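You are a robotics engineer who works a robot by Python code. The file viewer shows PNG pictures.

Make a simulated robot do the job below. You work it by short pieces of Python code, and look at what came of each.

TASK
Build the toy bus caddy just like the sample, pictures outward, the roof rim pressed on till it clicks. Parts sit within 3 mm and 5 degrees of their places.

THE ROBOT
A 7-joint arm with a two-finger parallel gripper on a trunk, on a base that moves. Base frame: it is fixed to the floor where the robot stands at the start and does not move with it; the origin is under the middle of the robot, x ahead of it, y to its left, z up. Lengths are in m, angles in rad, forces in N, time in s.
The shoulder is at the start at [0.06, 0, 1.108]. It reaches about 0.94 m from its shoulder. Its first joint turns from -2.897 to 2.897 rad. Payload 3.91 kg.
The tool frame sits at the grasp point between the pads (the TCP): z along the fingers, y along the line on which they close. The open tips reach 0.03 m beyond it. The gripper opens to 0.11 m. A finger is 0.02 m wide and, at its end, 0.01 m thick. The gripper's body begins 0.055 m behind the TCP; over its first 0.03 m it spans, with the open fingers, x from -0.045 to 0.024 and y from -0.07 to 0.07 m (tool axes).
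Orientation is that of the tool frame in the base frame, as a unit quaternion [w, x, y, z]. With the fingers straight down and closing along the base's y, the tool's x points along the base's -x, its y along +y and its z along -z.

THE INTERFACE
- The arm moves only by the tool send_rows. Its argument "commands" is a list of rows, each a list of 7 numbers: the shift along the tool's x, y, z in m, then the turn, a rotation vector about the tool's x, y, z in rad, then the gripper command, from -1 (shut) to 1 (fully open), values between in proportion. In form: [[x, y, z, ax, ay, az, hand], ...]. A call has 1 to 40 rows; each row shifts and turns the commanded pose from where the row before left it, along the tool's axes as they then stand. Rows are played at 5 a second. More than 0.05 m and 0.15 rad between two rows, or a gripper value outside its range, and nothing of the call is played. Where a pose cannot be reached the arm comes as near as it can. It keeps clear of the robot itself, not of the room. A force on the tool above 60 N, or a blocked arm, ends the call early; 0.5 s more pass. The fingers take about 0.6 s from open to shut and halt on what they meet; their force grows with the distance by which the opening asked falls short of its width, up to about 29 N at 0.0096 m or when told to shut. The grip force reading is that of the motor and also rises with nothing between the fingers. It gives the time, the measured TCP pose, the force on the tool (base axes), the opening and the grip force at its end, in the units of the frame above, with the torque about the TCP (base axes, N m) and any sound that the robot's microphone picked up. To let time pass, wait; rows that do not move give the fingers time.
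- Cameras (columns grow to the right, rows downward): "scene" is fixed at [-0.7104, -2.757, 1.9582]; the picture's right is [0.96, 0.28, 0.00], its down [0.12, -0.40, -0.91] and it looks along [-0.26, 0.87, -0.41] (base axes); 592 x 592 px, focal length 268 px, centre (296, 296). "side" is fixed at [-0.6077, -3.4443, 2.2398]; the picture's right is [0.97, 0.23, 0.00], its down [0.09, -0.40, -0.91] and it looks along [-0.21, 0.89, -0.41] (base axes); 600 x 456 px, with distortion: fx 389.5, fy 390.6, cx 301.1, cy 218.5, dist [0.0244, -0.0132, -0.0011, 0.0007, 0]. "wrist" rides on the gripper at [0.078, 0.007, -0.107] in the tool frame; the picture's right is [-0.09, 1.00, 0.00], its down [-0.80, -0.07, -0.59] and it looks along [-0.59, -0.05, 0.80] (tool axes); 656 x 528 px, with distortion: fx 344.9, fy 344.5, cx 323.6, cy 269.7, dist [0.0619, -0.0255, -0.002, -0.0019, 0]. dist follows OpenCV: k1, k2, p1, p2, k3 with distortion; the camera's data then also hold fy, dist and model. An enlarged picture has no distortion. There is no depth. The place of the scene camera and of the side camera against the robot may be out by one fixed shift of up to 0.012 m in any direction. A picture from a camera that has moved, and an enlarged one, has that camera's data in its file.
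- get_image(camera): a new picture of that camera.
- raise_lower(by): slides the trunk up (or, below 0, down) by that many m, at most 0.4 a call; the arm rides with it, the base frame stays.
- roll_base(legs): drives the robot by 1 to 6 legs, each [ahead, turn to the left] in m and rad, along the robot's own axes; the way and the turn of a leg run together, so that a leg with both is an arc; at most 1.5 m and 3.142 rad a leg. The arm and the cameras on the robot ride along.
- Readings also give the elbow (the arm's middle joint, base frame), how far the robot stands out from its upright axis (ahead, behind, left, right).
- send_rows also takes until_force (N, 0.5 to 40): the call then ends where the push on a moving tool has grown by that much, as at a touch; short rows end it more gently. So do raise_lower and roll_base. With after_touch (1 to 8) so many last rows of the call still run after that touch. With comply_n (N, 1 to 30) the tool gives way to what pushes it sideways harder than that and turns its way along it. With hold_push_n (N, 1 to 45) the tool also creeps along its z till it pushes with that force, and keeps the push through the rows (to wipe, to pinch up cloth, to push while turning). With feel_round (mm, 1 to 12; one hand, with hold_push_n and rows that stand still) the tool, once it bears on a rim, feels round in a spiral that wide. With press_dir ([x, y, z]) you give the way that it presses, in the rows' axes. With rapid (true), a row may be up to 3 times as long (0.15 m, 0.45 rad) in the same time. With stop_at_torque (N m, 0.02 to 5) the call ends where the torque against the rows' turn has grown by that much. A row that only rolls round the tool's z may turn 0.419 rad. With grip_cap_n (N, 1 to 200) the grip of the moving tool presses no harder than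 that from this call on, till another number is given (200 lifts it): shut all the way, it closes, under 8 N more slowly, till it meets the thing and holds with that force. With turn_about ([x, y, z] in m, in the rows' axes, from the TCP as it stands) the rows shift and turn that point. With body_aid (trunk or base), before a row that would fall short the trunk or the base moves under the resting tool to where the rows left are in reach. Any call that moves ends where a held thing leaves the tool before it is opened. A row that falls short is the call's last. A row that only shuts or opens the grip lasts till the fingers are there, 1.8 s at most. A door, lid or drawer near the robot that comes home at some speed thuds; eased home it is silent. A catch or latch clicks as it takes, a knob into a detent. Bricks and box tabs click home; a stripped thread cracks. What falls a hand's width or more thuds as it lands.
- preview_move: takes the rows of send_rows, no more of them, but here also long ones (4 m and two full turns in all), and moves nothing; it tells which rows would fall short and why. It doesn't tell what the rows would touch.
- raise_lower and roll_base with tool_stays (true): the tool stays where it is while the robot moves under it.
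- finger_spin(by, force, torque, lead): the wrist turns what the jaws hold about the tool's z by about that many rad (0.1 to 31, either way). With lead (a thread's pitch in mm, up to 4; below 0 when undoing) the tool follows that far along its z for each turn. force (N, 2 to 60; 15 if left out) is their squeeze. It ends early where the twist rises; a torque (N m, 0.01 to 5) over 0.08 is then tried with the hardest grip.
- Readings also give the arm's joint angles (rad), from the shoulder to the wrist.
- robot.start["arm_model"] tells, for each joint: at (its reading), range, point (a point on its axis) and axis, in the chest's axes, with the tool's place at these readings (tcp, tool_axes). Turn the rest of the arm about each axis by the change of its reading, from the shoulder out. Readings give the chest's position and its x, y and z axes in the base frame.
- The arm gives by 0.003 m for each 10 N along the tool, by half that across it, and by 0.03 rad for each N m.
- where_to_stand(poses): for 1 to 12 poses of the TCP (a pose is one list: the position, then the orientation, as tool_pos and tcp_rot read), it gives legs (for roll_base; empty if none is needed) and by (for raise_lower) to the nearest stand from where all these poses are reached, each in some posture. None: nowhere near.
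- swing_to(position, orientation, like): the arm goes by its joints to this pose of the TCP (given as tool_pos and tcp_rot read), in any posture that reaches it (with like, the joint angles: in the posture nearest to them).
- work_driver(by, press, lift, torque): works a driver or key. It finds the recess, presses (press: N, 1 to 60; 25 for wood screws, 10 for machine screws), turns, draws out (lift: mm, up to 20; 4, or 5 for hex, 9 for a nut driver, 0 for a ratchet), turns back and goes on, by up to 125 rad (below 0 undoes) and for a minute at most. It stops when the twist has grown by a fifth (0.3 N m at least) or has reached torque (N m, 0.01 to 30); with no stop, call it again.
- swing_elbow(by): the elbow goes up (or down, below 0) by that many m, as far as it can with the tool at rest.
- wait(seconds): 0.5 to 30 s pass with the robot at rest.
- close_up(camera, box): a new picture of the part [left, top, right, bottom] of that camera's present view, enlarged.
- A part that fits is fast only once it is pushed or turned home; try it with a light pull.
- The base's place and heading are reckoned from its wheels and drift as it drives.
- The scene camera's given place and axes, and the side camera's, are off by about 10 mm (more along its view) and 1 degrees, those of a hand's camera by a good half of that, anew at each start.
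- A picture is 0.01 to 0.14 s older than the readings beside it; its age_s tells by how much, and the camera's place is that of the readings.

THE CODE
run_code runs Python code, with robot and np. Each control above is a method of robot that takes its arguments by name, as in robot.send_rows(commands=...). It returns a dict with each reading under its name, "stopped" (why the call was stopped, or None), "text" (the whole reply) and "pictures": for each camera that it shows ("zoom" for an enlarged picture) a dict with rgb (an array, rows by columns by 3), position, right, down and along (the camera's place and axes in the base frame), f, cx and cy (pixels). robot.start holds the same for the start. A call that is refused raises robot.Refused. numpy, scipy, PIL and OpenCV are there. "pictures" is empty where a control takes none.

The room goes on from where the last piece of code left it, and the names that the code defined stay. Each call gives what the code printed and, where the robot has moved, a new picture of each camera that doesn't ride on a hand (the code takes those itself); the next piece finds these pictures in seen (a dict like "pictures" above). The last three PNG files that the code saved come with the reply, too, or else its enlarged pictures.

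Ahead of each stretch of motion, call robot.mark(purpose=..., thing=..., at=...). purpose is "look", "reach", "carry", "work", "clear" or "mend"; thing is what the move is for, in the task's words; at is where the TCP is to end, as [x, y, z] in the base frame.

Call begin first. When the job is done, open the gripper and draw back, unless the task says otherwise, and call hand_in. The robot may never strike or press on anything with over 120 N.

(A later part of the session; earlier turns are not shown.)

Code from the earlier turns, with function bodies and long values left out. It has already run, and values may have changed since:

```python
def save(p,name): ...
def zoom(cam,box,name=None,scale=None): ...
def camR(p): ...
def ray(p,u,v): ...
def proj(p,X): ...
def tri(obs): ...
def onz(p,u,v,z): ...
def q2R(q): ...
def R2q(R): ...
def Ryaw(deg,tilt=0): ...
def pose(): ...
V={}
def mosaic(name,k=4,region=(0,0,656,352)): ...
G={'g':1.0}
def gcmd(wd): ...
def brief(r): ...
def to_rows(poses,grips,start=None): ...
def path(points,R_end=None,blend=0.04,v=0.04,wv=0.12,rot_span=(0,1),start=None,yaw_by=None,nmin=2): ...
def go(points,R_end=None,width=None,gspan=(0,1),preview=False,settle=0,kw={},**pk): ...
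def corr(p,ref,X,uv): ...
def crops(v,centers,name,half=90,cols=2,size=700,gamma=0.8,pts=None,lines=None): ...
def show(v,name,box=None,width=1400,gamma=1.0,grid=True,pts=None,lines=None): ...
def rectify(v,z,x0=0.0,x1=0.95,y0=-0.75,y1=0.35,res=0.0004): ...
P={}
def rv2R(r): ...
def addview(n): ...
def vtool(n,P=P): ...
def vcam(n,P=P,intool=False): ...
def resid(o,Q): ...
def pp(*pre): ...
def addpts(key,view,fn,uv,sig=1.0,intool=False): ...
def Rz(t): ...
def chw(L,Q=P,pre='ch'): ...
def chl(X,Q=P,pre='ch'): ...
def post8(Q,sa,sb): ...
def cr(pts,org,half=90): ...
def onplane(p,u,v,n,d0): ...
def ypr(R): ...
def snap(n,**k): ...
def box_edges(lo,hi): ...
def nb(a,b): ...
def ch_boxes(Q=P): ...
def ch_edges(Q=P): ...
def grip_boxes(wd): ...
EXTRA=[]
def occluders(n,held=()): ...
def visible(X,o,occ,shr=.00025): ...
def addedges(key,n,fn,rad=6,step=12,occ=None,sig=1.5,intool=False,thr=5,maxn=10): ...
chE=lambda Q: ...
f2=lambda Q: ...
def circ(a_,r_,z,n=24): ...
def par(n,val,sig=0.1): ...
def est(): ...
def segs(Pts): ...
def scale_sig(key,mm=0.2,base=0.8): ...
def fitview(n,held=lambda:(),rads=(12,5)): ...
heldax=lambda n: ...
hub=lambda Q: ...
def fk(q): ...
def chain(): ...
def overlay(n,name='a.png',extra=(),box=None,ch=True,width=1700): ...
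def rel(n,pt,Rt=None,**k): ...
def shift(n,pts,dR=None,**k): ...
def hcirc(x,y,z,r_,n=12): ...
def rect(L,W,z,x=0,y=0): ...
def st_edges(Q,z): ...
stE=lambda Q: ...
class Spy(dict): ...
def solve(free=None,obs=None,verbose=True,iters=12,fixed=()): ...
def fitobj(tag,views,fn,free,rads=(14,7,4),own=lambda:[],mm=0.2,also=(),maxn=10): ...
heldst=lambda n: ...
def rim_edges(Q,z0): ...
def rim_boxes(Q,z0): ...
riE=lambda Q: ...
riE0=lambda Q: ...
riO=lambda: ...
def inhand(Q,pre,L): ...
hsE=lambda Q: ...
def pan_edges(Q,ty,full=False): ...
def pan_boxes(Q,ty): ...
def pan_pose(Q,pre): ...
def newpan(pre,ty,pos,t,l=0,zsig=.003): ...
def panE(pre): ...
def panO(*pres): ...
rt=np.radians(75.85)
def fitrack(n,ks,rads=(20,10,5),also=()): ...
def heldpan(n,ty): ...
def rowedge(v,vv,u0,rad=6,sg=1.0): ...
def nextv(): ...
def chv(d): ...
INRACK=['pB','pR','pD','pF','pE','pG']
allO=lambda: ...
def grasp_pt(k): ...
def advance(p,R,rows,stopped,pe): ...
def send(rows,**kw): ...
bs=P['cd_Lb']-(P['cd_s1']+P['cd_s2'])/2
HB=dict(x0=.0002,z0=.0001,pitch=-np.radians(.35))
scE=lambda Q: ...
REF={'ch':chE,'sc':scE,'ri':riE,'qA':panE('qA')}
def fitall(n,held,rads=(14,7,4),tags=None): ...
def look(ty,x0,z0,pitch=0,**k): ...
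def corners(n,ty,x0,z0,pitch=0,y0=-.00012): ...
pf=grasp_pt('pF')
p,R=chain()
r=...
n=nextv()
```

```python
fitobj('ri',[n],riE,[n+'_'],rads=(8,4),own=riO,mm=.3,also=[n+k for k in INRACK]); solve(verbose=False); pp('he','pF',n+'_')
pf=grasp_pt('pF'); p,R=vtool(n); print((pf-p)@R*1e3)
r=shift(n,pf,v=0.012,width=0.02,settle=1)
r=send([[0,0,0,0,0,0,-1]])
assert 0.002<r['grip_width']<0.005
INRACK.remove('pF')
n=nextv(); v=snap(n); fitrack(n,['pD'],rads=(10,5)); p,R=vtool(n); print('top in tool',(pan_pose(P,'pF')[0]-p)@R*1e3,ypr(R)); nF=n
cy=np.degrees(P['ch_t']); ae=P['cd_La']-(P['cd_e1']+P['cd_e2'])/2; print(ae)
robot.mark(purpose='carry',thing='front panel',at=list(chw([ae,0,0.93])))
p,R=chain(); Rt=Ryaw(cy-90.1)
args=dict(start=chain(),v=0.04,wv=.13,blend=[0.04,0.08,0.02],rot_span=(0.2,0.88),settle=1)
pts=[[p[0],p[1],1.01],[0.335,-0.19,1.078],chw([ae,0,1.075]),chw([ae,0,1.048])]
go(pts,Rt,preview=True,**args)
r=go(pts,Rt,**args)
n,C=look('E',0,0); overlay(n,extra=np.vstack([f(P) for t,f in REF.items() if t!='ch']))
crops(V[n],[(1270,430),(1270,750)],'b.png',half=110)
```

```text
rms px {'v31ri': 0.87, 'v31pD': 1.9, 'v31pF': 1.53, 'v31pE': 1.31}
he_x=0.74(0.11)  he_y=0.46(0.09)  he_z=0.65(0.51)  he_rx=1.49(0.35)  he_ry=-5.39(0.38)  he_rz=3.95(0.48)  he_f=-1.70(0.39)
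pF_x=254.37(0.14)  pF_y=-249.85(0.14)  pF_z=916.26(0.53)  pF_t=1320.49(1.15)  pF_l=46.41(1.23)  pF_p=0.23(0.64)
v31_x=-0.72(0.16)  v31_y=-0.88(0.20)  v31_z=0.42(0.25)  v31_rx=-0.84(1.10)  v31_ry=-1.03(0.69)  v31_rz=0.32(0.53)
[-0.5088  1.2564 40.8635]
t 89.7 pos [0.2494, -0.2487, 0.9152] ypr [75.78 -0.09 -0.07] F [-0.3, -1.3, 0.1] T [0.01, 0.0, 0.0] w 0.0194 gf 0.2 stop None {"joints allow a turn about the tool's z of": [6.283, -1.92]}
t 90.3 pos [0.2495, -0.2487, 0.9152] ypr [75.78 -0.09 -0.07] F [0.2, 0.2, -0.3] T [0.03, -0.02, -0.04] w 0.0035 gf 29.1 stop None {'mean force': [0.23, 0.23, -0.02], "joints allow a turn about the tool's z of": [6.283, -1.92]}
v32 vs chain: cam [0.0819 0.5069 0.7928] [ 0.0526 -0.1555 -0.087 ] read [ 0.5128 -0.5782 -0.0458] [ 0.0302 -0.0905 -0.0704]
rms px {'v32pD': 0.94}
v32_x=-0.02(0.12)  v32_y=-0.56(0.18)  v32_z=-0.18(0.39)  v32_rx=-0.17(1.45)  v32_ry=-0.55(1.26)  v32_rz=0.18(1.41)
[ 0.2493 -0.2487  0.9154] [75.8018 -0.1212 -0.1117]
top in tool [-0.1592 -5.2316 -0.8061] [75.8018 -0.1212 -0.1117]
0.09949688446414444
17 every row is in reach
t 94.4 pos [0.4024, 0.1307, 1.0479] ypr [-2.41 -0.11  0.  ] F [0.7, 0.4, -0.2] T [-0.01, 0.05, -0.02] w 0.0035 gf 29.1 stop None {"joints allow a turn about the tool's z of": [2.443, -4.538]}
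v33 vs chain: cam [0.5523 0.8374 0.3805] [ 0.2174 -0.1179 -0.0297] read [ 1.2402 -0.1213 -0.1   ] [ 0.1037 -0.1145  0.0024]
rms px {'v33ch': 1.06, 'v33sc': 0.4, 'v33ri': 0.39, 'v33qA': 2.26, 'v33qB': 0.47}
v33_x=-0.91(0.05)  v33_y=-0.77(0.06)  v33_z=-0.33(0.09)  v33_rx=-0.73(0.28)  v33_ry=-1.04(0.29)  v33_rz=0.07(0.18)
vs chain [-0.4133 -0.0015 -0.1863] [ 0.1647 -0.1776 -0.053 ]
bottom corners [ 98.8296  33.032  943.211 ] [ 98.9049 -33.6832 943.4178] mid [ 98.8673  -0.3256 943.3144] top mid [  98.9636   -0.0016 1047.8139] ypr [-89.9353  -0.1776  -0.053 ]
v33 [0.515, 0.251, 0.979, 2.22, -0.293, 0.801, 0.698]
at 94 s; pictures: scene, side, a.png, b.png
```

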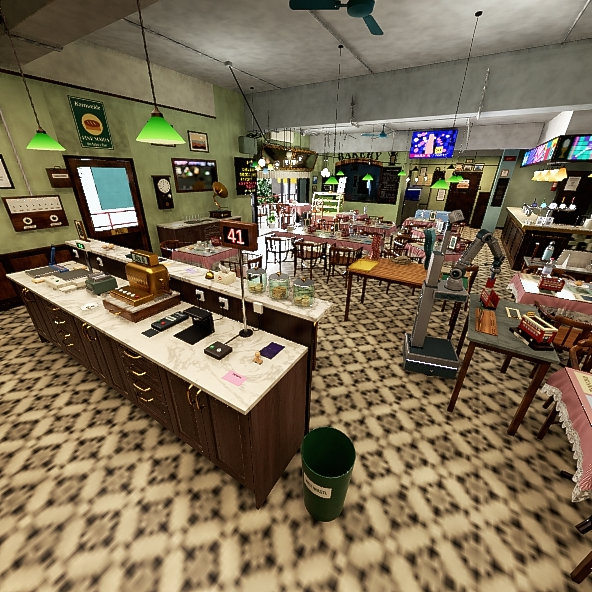

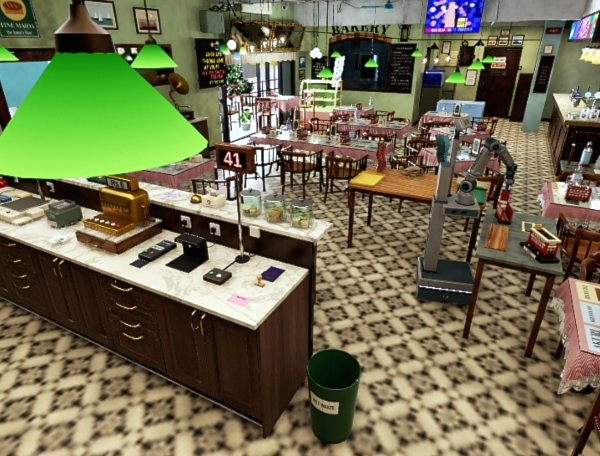

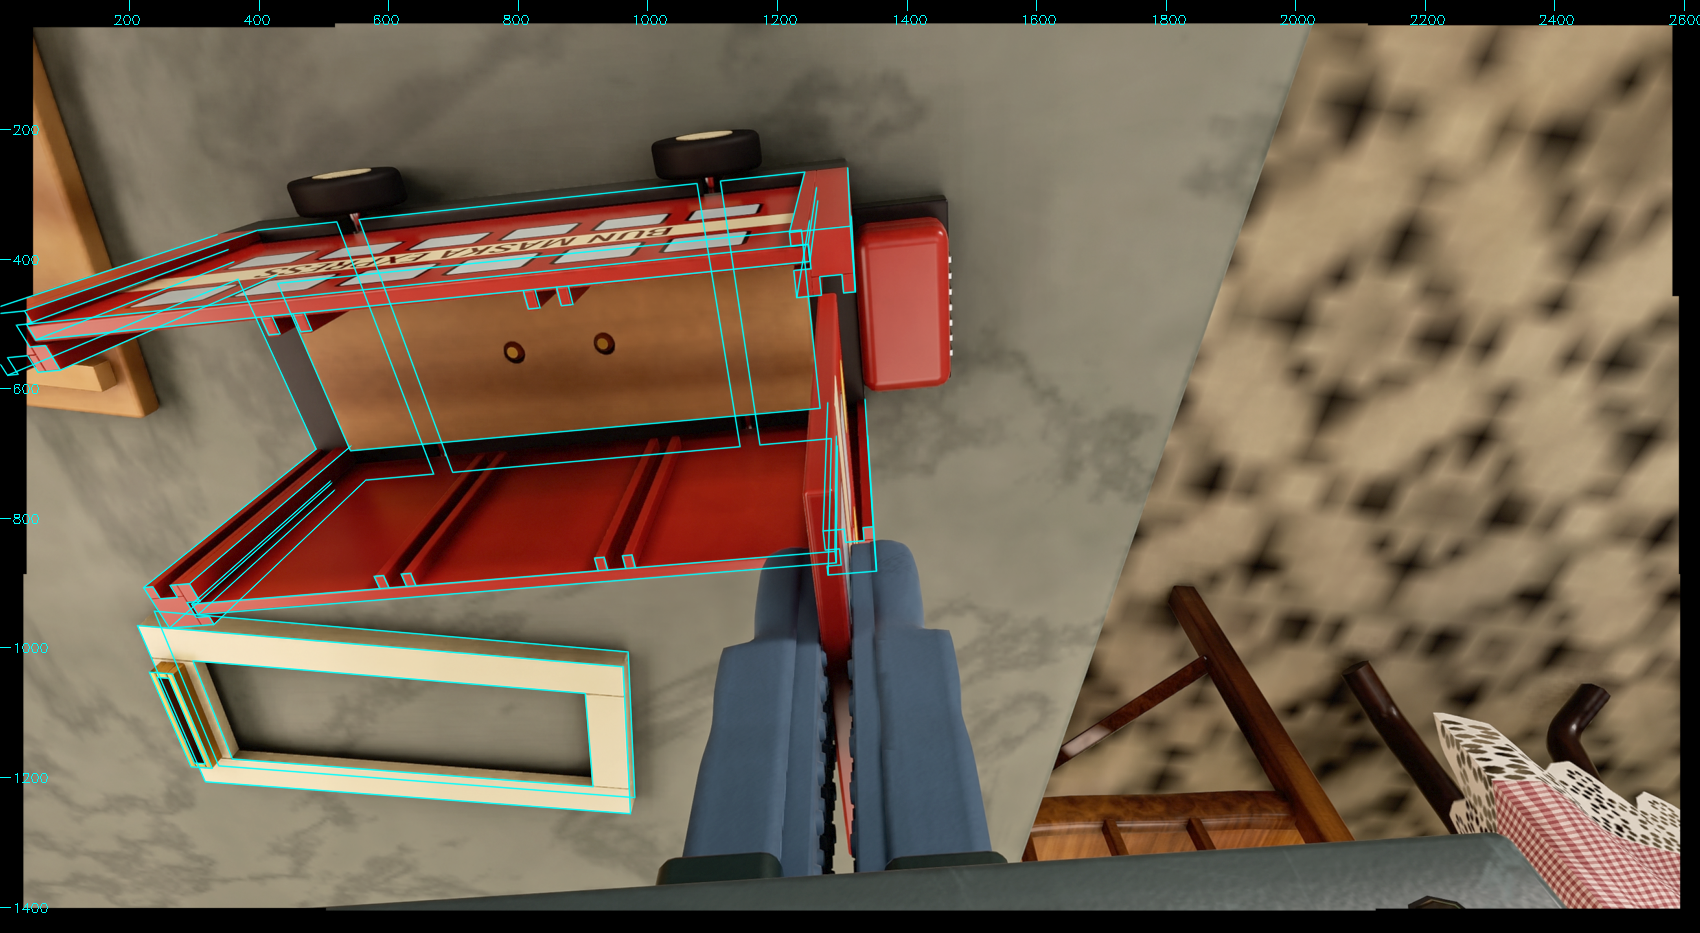

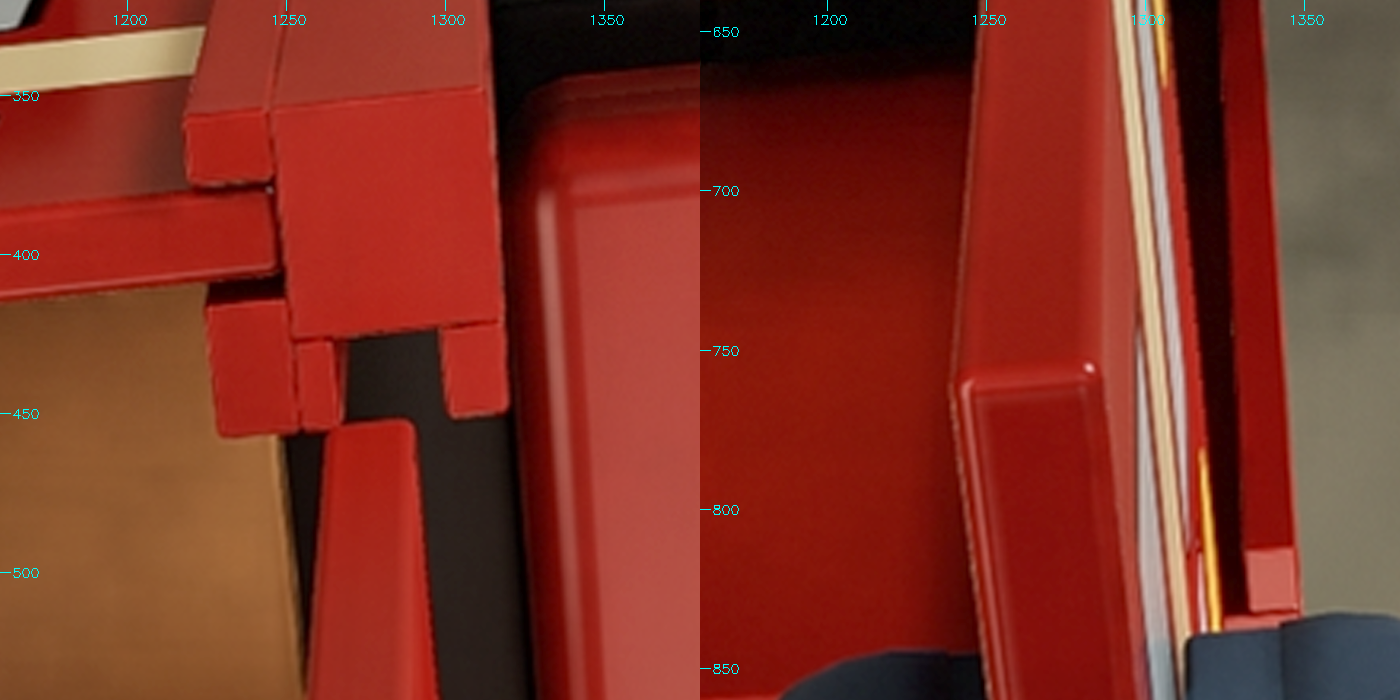

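```python
fitobj('qA',[n],REF['qA'],['qA_'],rads=(4,)); solve(verbose=False); pp('he','ch','cd','Ed','Dd')
ae=P['cd_La']-(P['cd_e1']+P['cd_e2'])/2
def measure_held(n,ty,ub,ut,z0):
    ct=vcam(n,P,True); H,L=P[ty+'d_H'],P[ty+'d_L']; B=onz(ct,*ub,z0+H-.0005); T=onz(ct,*ut,z0); print('bottom',B*1e3,'top',T*1e3,'L',L)
    return B,T
B,T=measure_held(n,'E',(1276.5,452.5),(1263,759),-.0008)
HF=dict(x0=B[0]-P['Ed_L']-.0002,z0=-.0008,pitch=.002); print(HF)
C=corners(n,'E',**HF)
def approach(n,C,tgt,dz=.002,k=.5):
    p,R=vtool(n); e=chl(p)-chl(V[n]['chp']); d=np.array([tgt[0],tgt[1],tgt[2]+dz])-C[:2].mean(0); d[:2]+=k*e[:2]; print('move',d*1e3)
    return shift(n,[p+chv(d*[1,1,.25]),p+chv(d)],v=0.003,blend=.001,kw=dict(until_force=4),settle=1)
r=approach(n,C,[ae,0,P['cd_zt']])
n,C=look('E',**HF); crops(V[n],[(1270,430),(1310,810)],'b.png',half=70)
```

```text
rms px {'v33qA': 0.99}
he_x=0.81(0.10)  he_y=0.44(0.08)  he_z=0.59(0.50)  he_rx=1.46(0.33)  he_ry=-5.48(0.36)  he_rz=4.12(0.47)  he_f=-1.85(0.37)
ch_x=396.98(0.09)  ch_y=31.49(0.09)  ch_t=1528.55(0.43)
cd_La=104.90(0.05)  cd_Lb=43.82(0.02)  cd_c=9.78(0.03)  cd_d=3.99(0.03)  cd_s1=2.84(0.03)  cd_s2=7.91(0.04)  cd_e1=2.77(0.04)  cd_e2=7.95(0.04)  cd_zt=930.92(0.50)  cd_zc=825.63(0.50)  cd_g1=56.28(0.03)  cd_g2=63.86(0.03)  cd_pa=16.01(0.14)  cd_pz=833.97(0.57)  cd_zg=814.23(0.58)
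Ed_L=33.35(0.04)  Ed_T=1.81(0.02)  Ed_H=104.50(0.20)
Dd_L=35.42(0.06)  Dd_T=1.90(0.02)  Dd_H=97.00(4.00)
bottom [ 33.6116  -0.1621 103.2   ] top [32.9371 -0.1247 -0.8   ] L 0.03335196793313709
{'x0': np.float64(5.960634350927213e-05), 'z0': -0.0008, 'pitch': 0.002}
bottom corners [ 98.7835  33.1801 944.2778] [ 98.8696 -33.5238 944.3116] mid [ 98.8265  -0.1719 944.2947] top mid [  98.8748   -0.1189 1048.7947] ypr [-89.926   -0.1436  -0.0265]
move [  0.4961   0.0698 -11.3725]
t 95.9 pos [0.4023, 0.1315, 1.0362] ypr [-2.41  0.    0.  ] F [-0.7, 0.2, 0.3] T [-0.02, 0.03, -0.01] w 0.0035 gf 28.6 stop None {"joints allow a turn about the tool's z of": [2.443, -4.538]}
v34 vs chain: cam [ 1.1714 -0.0719  0.6233] [ 0.2422 -0.0986 -0.0008] read [ 1.189   0.1801 -0.4275] [ 0.1037  0.     -0.    ]
rms px {'v34ch': 1.04, 'v34sc': 0.57, 'v34ri': 0.37, 'v34qA': 1.08, 'v34qB': 0.95}
v34_x=-1.12(0.05)  v34_y=-0.62(0.05)  v34_z=0.00(0.08)  v34_rx=-0.50(0.26)  v34_ry=-1.20(0.28)  v34_rz=-0.49(0.18)
vs chain [-0.5634 -0.0866  0.0999] [ 0.1451 -0.1193 -0.0261]
bottom corners [ 99.1545  33.4115 933.0246] [ 99.2196 -33.2924 933.0301] mid [ 99.1871   0.0595 933.0273] top mid [  99.2347    0.0682 1037.5273] ypr [-89.9441  -0.1193  -0.0261]
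v34 [0.485, 0.278, 0.953, 2.232, -0.328, 0.773, 0.731]
at 96 s; pictures: scene, side, a.png, b.png
```

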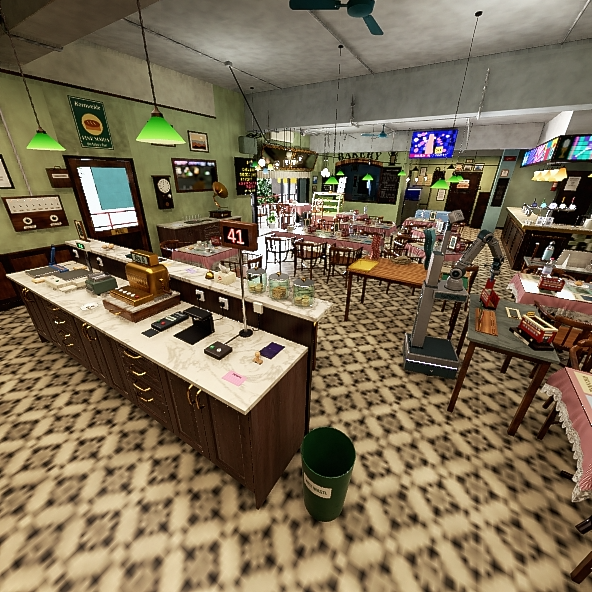

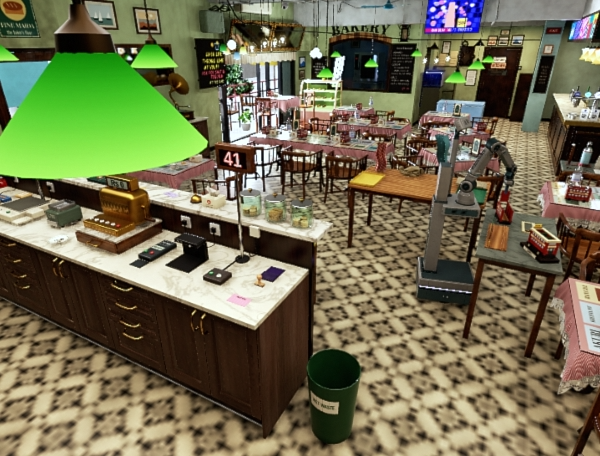

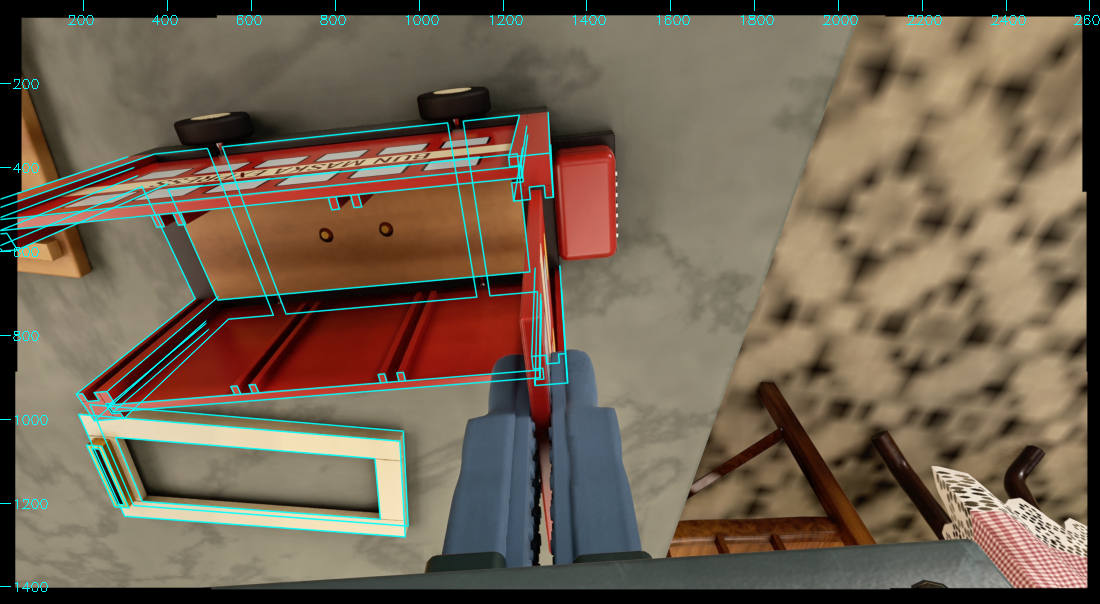

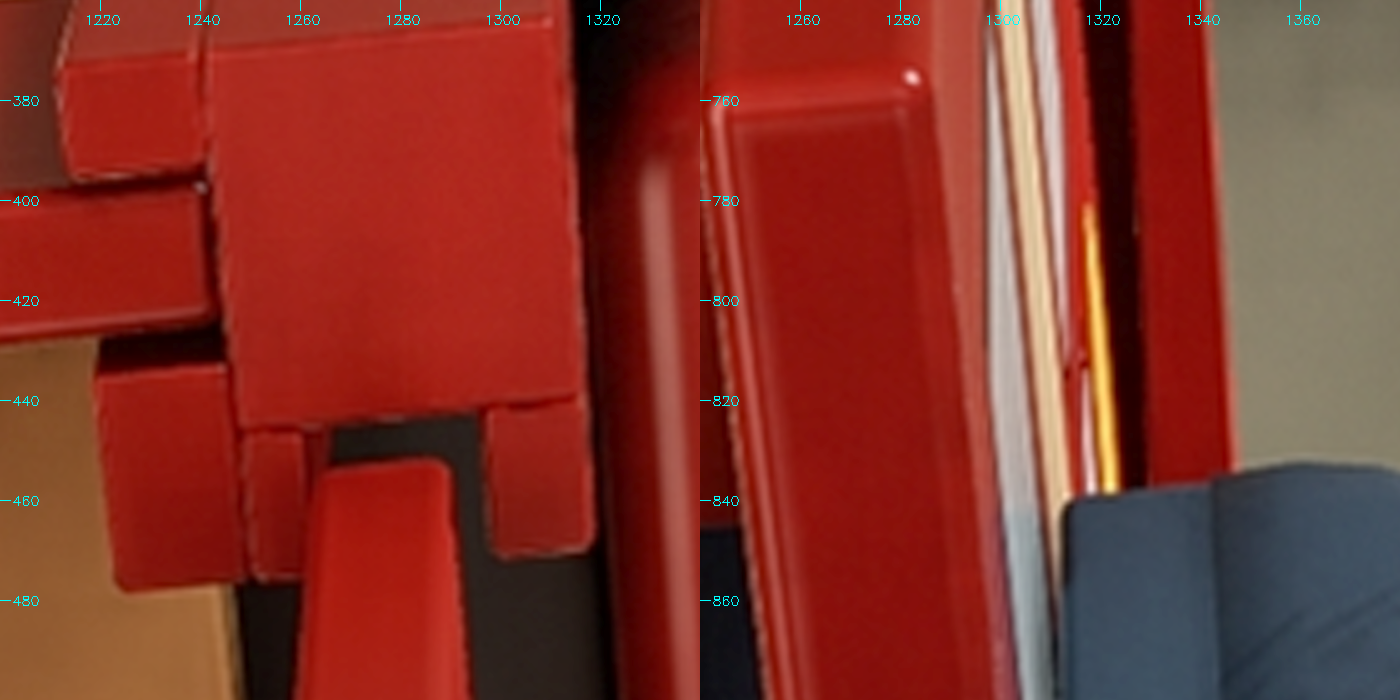

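```python
def insert(n,C,tgt,zb,f=5,over=.003,k=1.0):
    m=C[:2].mean(0); d=chv([k*(tgt[0]-m[0]),k*(tgt[1]-m[1]),0]); D=m[2]-zb+over; print('corr',chl(d+[P['ch_x'],P['ch_y'],0])*1e3,'depth',D)
    zs=[.0006,.002,.0036,.0055,.008,.012]; zs=[z for z in zs if z<D-.002]
    rest=D-zs[-1]; zs+=list(zs[-1]+np.linspace(0,rest,int(np.ceil(rest/.0049))+1)[1:])
    p,R=chain(); rows=to_rows([(p+d-[0,0,z],R) for z in zs],[G['g']]*len(zs),chain())+[[0,0,0,0,0,0,G['g']]]
    return send(rows,until_force=f)
r=insert(n,C,[ae,0],P['cd_zc'])
n,C=look('E',**HF)
```

```text
corr [ 0.3492 -0.0595  0.    ] depth 0.11039744327270318
t 102.1 pos [0.4019, 0.1313, 0.9308] ypr [-2.41 -0.12 -0.11] F [-0.1, -0.1, 1.2] T [0.02, -0.02, 0.01] w 0.0035 gf 28.8 stop stopped in row 28: the force on the tool changed by as much as was asked; the commanded pose now lies on the row's line, as far along as the tool got {"joints allow a turn about the tool's z of": [3.665, -4.538], 'stopped in row 28': "the force on the tool changed by as much as was asked; the commanded pose now lies on the row's line, as far along as the tool got"}
v35 vs chain: cam [-0.5647 -0.7056 -0.3432] [ 0.148  -0.0731  0.0201] read [ 0.7148 -0.3663  0.3432] [ 0.1038 -0.1169 -0.1121]
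rms px {'v35ch': 1.39, 'v35sc': 0.97, 'v35qA': 1.67, 'v35qB': 2.69}
v35_x=0.07(0.05)  v35_y=-0.25(0.03)  v35_z=-0.80(0.11)  v35_rx=0.10(0.41)  v35_ry=-0.88(0.48)  v35_rz=1.97(0.29)
vs chain [-0.7756 -0.1787 -0.7979] [ 0.2387 -0.145  -0.038 ]
bottom corners [ 99.2156  33.213  825.9412] [ 99.3896 -33.4907 825.9766] mid [ 99.3026  -0.1389 825.9589] top mid [ 99.3718  -0.0832 930.4589] ypr [-89.8505  -0.145   -0.038 ]
v35 [0.199, 0.508, 0.651, 2.306, -0.653, 0.51, 1.019]
at 102 s; pictures: scene, side, a.png
```

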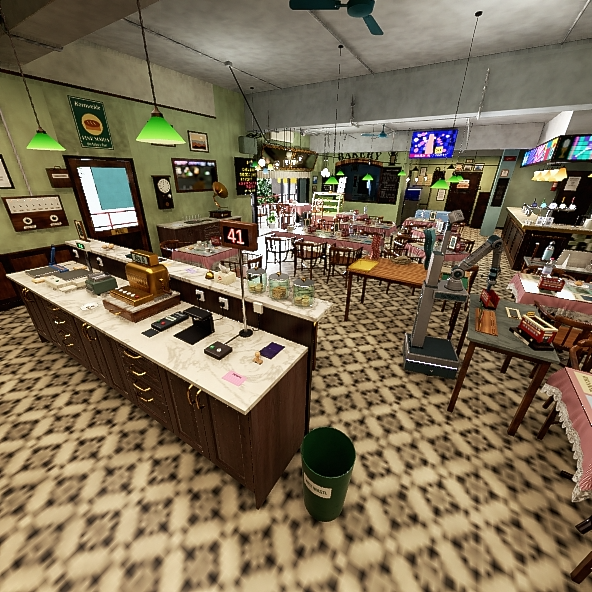

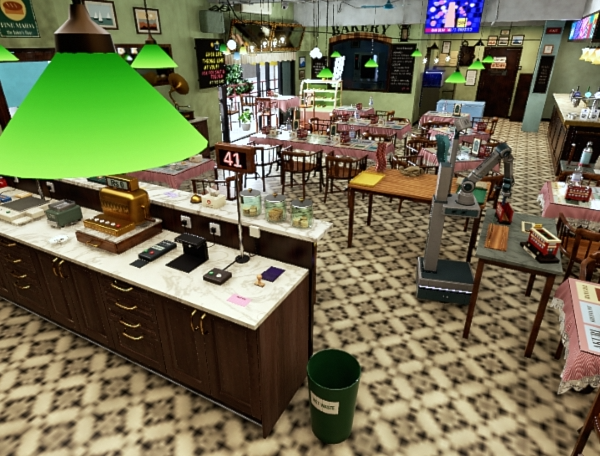

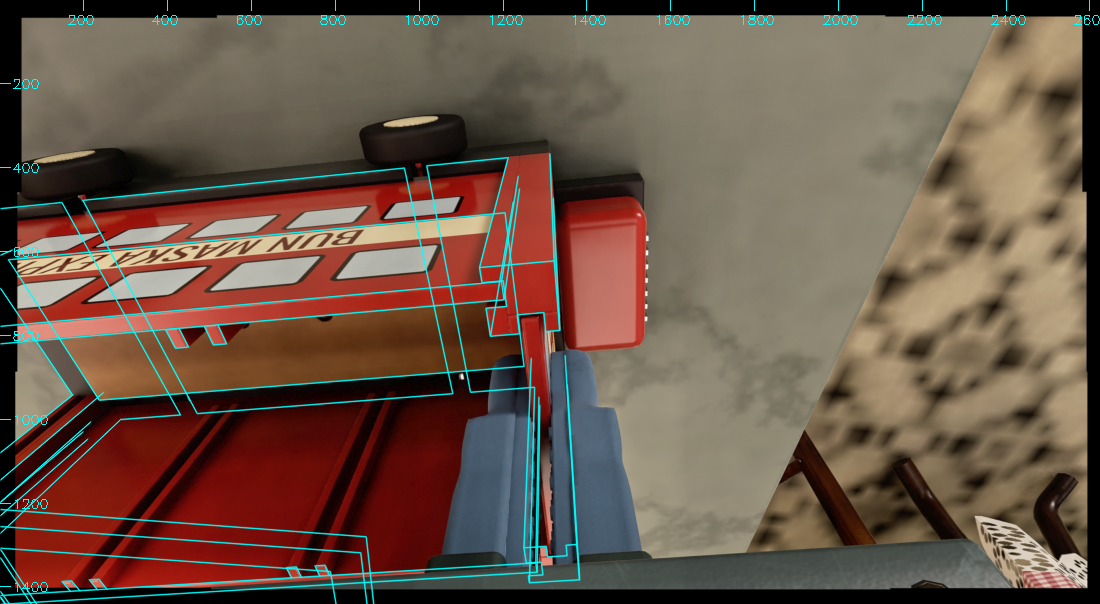

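```python
robot.mark(purpose='clear',thing='front panel',at=list(chw([ae,0,0.98])))
r=send([[0,0,0,0,0,0,gcmd(0.022)]])
newpan('qF','E',chw([.0994,-.0001,.9301]),P['ch_t']-np.pi/2); EXTRA.append(lambda:panO('qF')()[0])
pr=grasp_pt('pR'); print(pr)
robot.mark(purpose='reach',thing='rear panel',at=list(pr))
p,R=chain(); Rt=Ryaw(np.degrees(rt)-180.1)
pts=[[p[0],p[1],1.0],[0.35,-0.2,1.0],[pr[0]+.008,pr[1]+0.012,0.995],pr+[0,0,0.04]]
args=dict(start=chain(),blend=[0.03,.12,0.035],rot_span=(0.1,0.9),width=0.03,gspan=(0.3,0.7),settle=1,v=.045,wv=.135)
go(pts,Rt,preview=True,**args); r=go(pts,Rt,**args)
n=nextv(); v=snap(n); fitrack(n,['pR','pG','pD'],rads=(12,7,4)); print(r['joint angles'])
overlay(n,extra=np.vstack([panE(k)(P) for k in INRACK]),width=1300)
```

```text
t 102.6 pos [0.4019, 0.1313, 0.9306] ypr [-2.41 -0.12 -0.11] F [0.0, -0.1, 0.5] T [-0.03, 0.01, -0.03] w 0.0221 gf 0.0 stop None {'mean force': [0.05, 0.57, 0.24], "joints allow a turn about the tool's z of": [3.665, -4.538]}
[ 0.2051 -0.4229  0.9162]
19 every row is in reach
t 107.0 pos [0.2065, -0.4244, 0.955] ypr [-104.22    0.18    0.14] F [-0.5, -0.9, 0.0] T [-0.01, -0.02, 0.02] w 0.0282 gf 0.1 stop None {"joints allow a turn about the tool's z of": [3.316, -4.538]}
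v36 vs chain: cam [ 0.9637 -2.9176 -0.1086] [0.1844 0.1714 0.2101] read [ 1.3724 -1.5328 -1.1682] [0.0303 0.1809 0.1408]
rms px {'v36pR': 2.19, 'v36pG': 1.25, 'v36pD': 1.11}
v36_x=-0.31(0.07)  v36_y=-0.12(0.12)  v36_z=-0.40(0.28)  v36_rx=-1.95(1.18)  v36_ry=-2.47(0.86)  v36_rz=0.01(0.49)
[ 0.206  -0.4252  0.9551] [-104.1415    0.1024    0.3401]
[1.403, 0.508, 0.199, 2.023, -0.159, 0.627, 0.719]
at 107 s; pictures: scene, side, a.png
```

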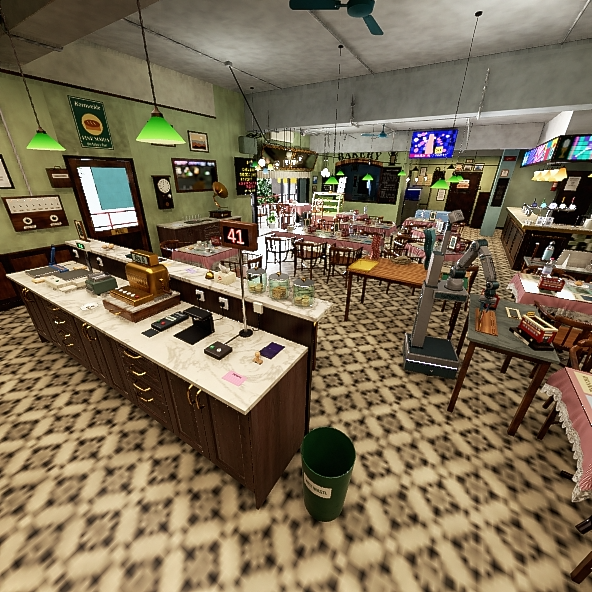

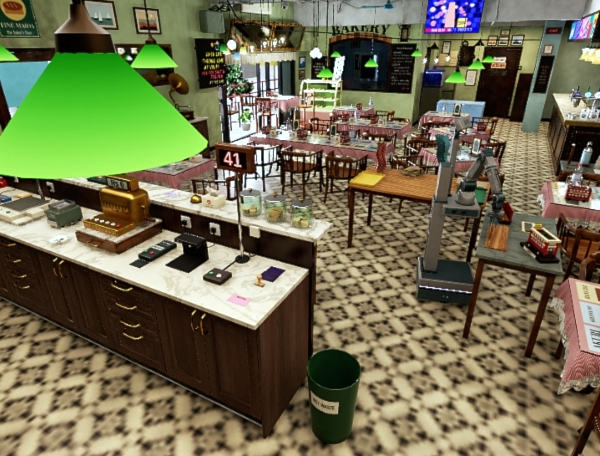

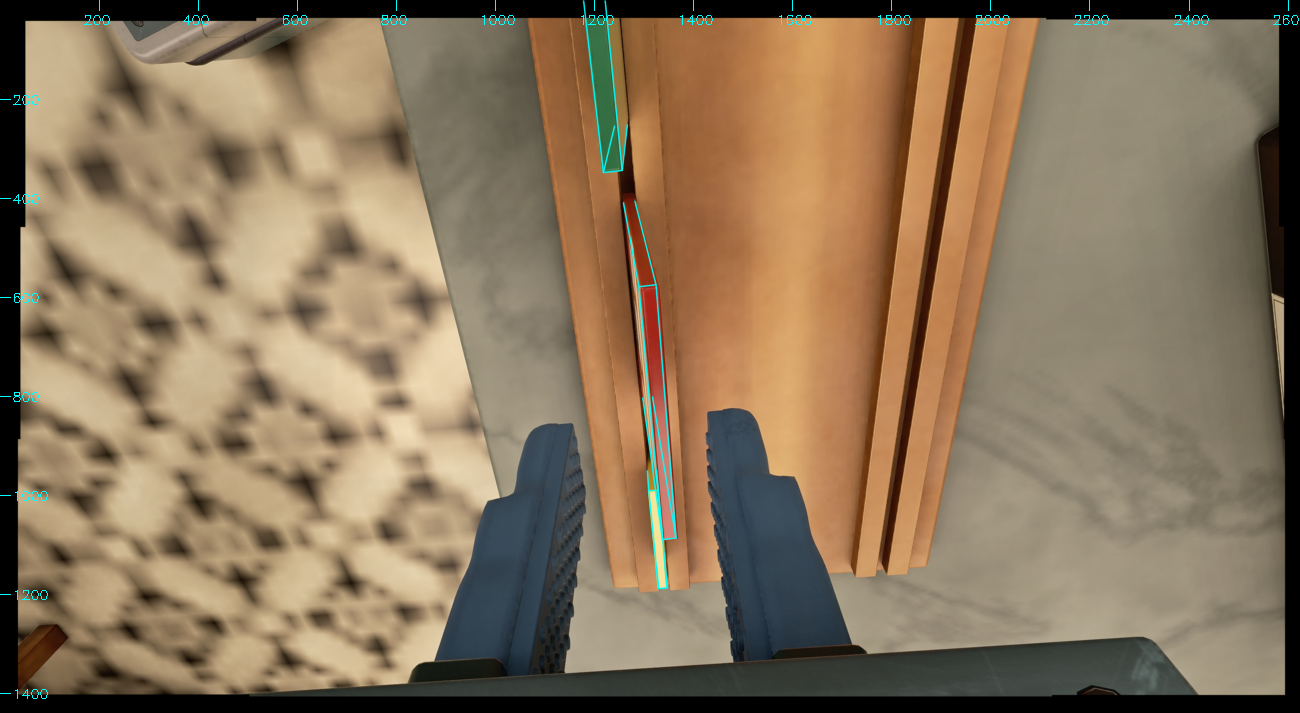

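```python
solve(verbose=False); pp('he','pR',n+'_')
pr=grasp_pt('pR'); p,R=vtool(n); print((pr-p)@R*1e3)
r=shift(n,pr+[0,-.0007,0],v=0.012,width=0.02,settle=1)
r=send([[0,0,0,0,0,0,-1]])
assert 0.002<r['grip_width']<0.005
INRACK.remove('pR')
n=nextv(); v=snap(n,region=(164,0,492,352)); fitrack(n,['pD'],rads=(10,5)); p,R=vtool(n); gt=(pan_pose(P,'pR')[0]-p)@R; print('top in tool',gt*1e3,ypr(R)); HR=dict(x0=gt[0],z0=gt[2],pitch=-np.radians(ypr(R)[1]))
cy=np.degrees(P['ch_t'])
robot.mark(purpose='carry',thing='rear panel',at=list(chw([-ae,0,0.93])))
p,R=chain(); Rt=Ryaw(cy-90.1,-np.degrees(HR['pitch']))
args=dict(start=chain(),v=0.04,wv=.135,blend=[0.04,0.08,0.02],rot_span=(0.18,0.9),settle=1)
pts=[[p[0],p[1],1.02],[0.29,-0.35,1.078],chw([-ae+.0006,0,1.075]),chw([-ae+.0006,0,1.048])]
go(pts,Rt,preview=True,**args)
r=go(pts,Rt,**args)
n,C=look('E',**HR); crops(V[n],[(1270,430),(1270,750)],'b.png',half=70)
```

```text
he_x=0.80(0.10)  he_y=0.42(0.08)  he_z=0.62(0.50)  he_rx=1.39(0.32)  he_ry=-5.56(0.34)  he_rz=4.19(0.44)  he_f=-2.11(0.35)
pR_x=210.43(0.16)  pR_y=-424.20(0.16)  pR_z=916.34(0.52)  pR_t=1322.42(1.19)  pR_l=54.20(1.26)  pR_p=-0.29(0.58)
v36_x=-0.31(0.17)  v36_y=-0.11(0.19)  v36_z=-0.30(0.30)  v36_rx=-1.54(1.23)  v36_ry=-2.03(1.08)  v36_rz=0.30(0.80)
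[ 2.0164 -1.5848 38.8817]
t 108.6 pos [0.2057, -0.4222, 0.9163] ypr [-104.22    0.18    0.14] F [-0.1, 0.1, 0.2] T [-0.01, 0.0, 0.03] w 0.0192 gf 0.0 stop None {"joints allow a turn about the tool's z of": [3.316, -4.538]}
t 109.2 pos [0.2061, -0.4225, 0.9164] ypr [-104.22    0.18    0.14] F [0.0, -1.1, 1.2] T [-0.05, 0.0, -0.04] w 0.0032 gf 28.9 stop None {'mean force': [-0.03, 0.06, 0.53], "joints allow a turn about the tool's z of": [3.316, -4.538]}
v37 vs chain: cam [ 1.4878 -2.1072 -0.901 ] [0.0686 0.232  0.1687] read [ 1.7935 -1.3021 -0.8827] [0.0303 0.1809 0.1408]
rms px {'v37pD': 1.19}
v37_x=-0.83(0.11)  v37_y=0.24(0.13)  v37_z=0.05(0.39)  v37_rx=0.13(1.46)  v37_ry=0.23(1.24)  v37_rz=0.40(1.41)
[ 0.2051 -0.4227  0.9164] [-104.1774    0.2104    0.1402]
top in tool [-0.1929  5.5352  0.1149] [-104.1774    0.2104    0.1402]
19 every row is in reach
t 113.5 pos [0.3937, -0.0681, 1.0453] ypr [-2.52  0.12  0.23] F [0.4, 0.6, -0.6] T [0.0, 0.02, 0.0] w 0.0032 gf 29.0 stop None {"joints allow a turn about the tool's z of": [3.142, -4.014]}
v38 vs chain: cam [ 1.7207 -0.1187 -0.4715] [ 0.2356 -0.0782  0.0661] read [ 0.8696 -0.7769 -2.7   ] [ 0.0066 -0.0908  0.2266]
rms px {'v38ch': 1.11, 'v38sc': 0.67, 'v38ri': 0.52, 'v38qA': 1.16, 'v38qB': 1.75}
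v38_x=0.18(0.06)  v38_y=0.10(0.06)  v38_z=0.09(0.06)  v38_rx=0.33(0.28)  v38_ry=1.01(0.32)  v38_rz=1.29(0.16)
vs chain [-0.2852 -1.4904 -1.4968] [ 0.1947 -0.0258  0.1627]
bottom corners [-99.0988  31.6084 941.8727] [-98.9892 -35.0679 941.9028] mid [-99.044   -1.7298 941.8877] top mid [ -99.3408   -1.6832 1046.3873] ypr [-89.9053   0.1845   0.1627]
v38 [0.981, 0.145, 0.831, 2.292, -0.154, 0.761, -0.002]
at 114 s; pictures: scene, side, a.png, b.png
```

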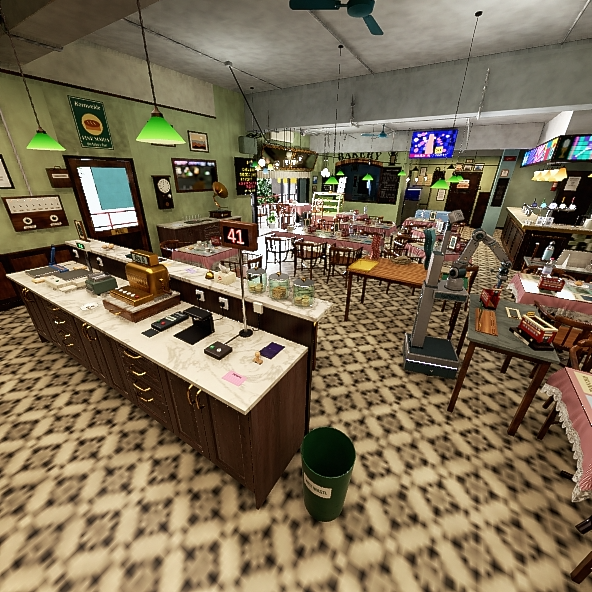

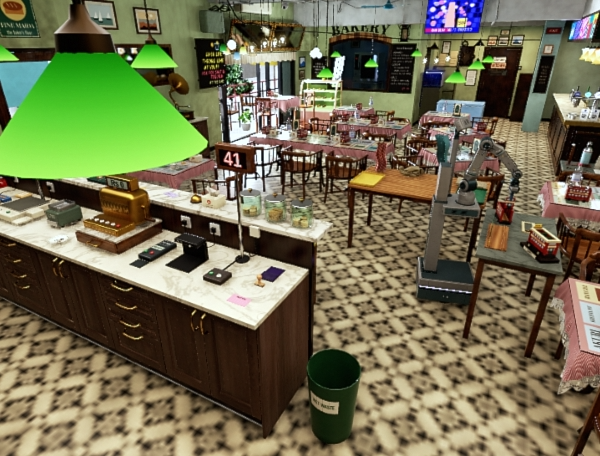

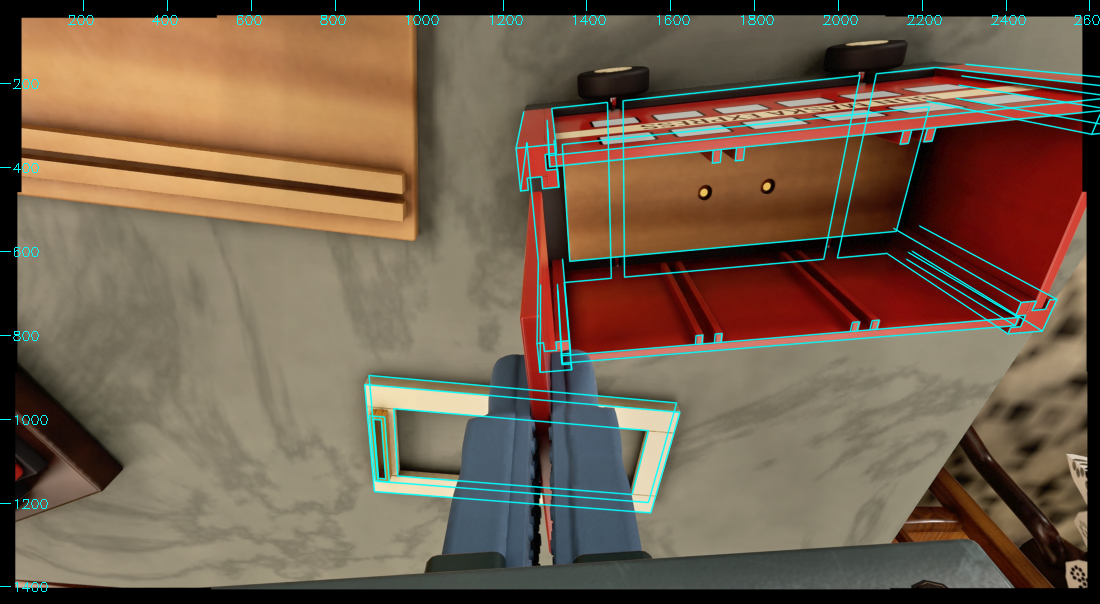

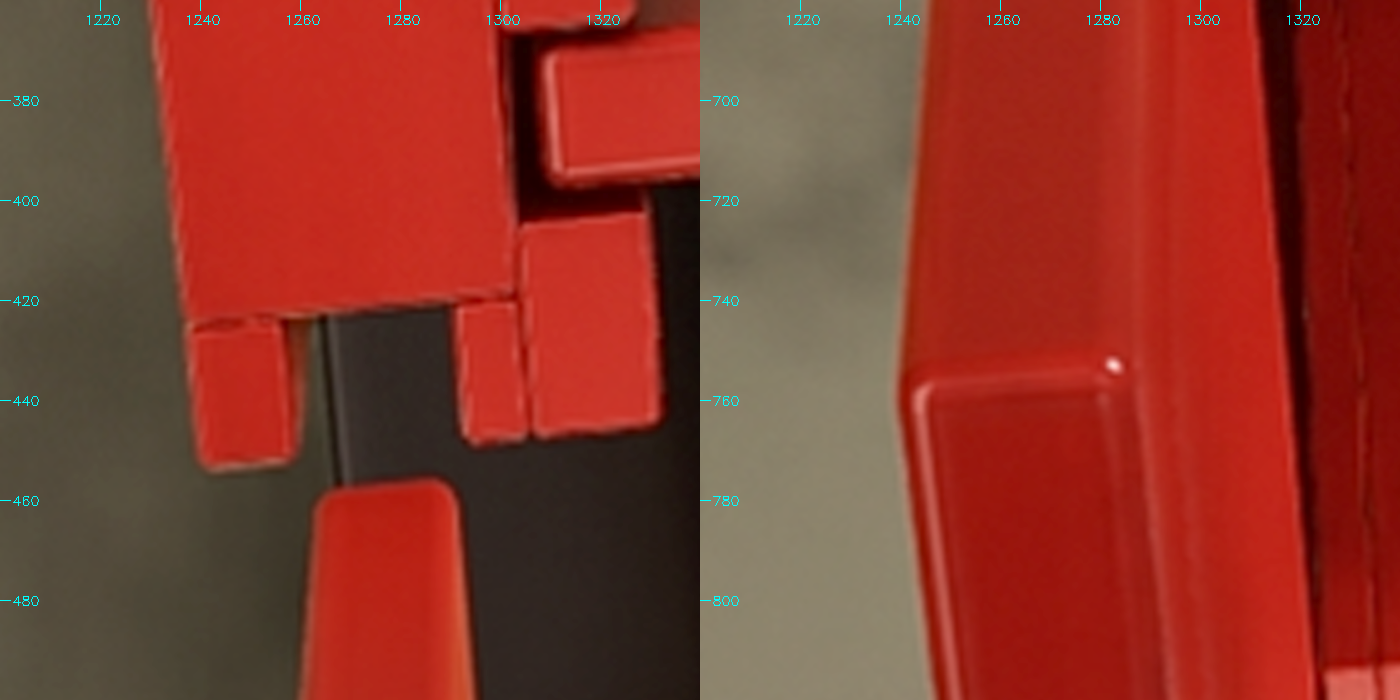

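```python
B,T=measure_held(n,'E',(1276.7,456.3),(1263,756),HR['z0']); print(HR, 'model bottom x',(HR['x0']+P['Ed_L']+HR['pitch']*.1045)*1e3)
HR['x0']=B[0]-P['Ed_L']-HR['pitch']*.1045; C=corners(n,'E',**HR)
r=approach(n,C,[-ae,0,P['cd_zt']],k=.4)
n,C=look('E',**HR); crops(V[n],[(1270,430),(1310,810)],'b.png',half=70)
```

```text
bottom [ 32.9116  -0.2282 104.1149] top [32.8045 -0.1773  0.1149] L 0.03333823593133873
{'x0': np.float64(-0.00019291388950141354), 'z0': np.float64(0.0001149289187488059), 'pitch': np.float64(-0.0036713479585726017)} model bottom x 32.76166618016648
bottom corners [-99.099   31.7584 941.8732] [-98.9895 -34.918  941.9032] mid [-99.0443  -1.5798 941.8882] top mid [ -99.3411   -1.5332 1046.3878] ypr [-89.9053   0.1845   0.1627]
move [-0.6061  0.9836 -8.9417]
t 114.9 pos [0.3931, -0.0688, 1.0378] ypr [-2.52  0.23  0.22] F [-0.6, 0.3, 0.2] T [0.02, -0.04, 0.01] w 0.0032 gf 29.4 stop None {"joints allow a turn about the tool's z of": [3.142, -4.014]}
v39 vs chain: cam [ 0.3107 -1.0493 -2.8767] [0.2491 0.0962 0.1591] read [ 1.278  -0.913  -1.2583] [0.0068 0.0238 0.224 ]
rms px {'v39ch': 1.01, 'v39sc': 0.75, 'v39ri': 0.52, 'v39qA': 1.17, 'v39qB': 1.66}
v39_x=0.60(0.06)  v39_y=-0.16(0.06)  v39_z=0.50(0.05)  v39_rx=-0.63(0.28)  v39_ry=-0.81(0.31)  v39_rz=1.60(0.16)
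vs chain [-1.0838 -1.4461 -1.5707] [0.2193 0.0121 0.1573]
bottom corners [-100.528    32.8555  932.8795] [-100.3898  -33.8208  932.8655] mid [-100.4589   -0.4826  932.8725] top mid [-100.7457   -0.5052 1037.3721] ypr [-89.8807   0.2224   0.1573]
v39 [0.969, 0.166, 0.819, 2.306, -0.18, 0.735, 0.017]
at 115 s; pictures: scene, side, a.png, b.png
```

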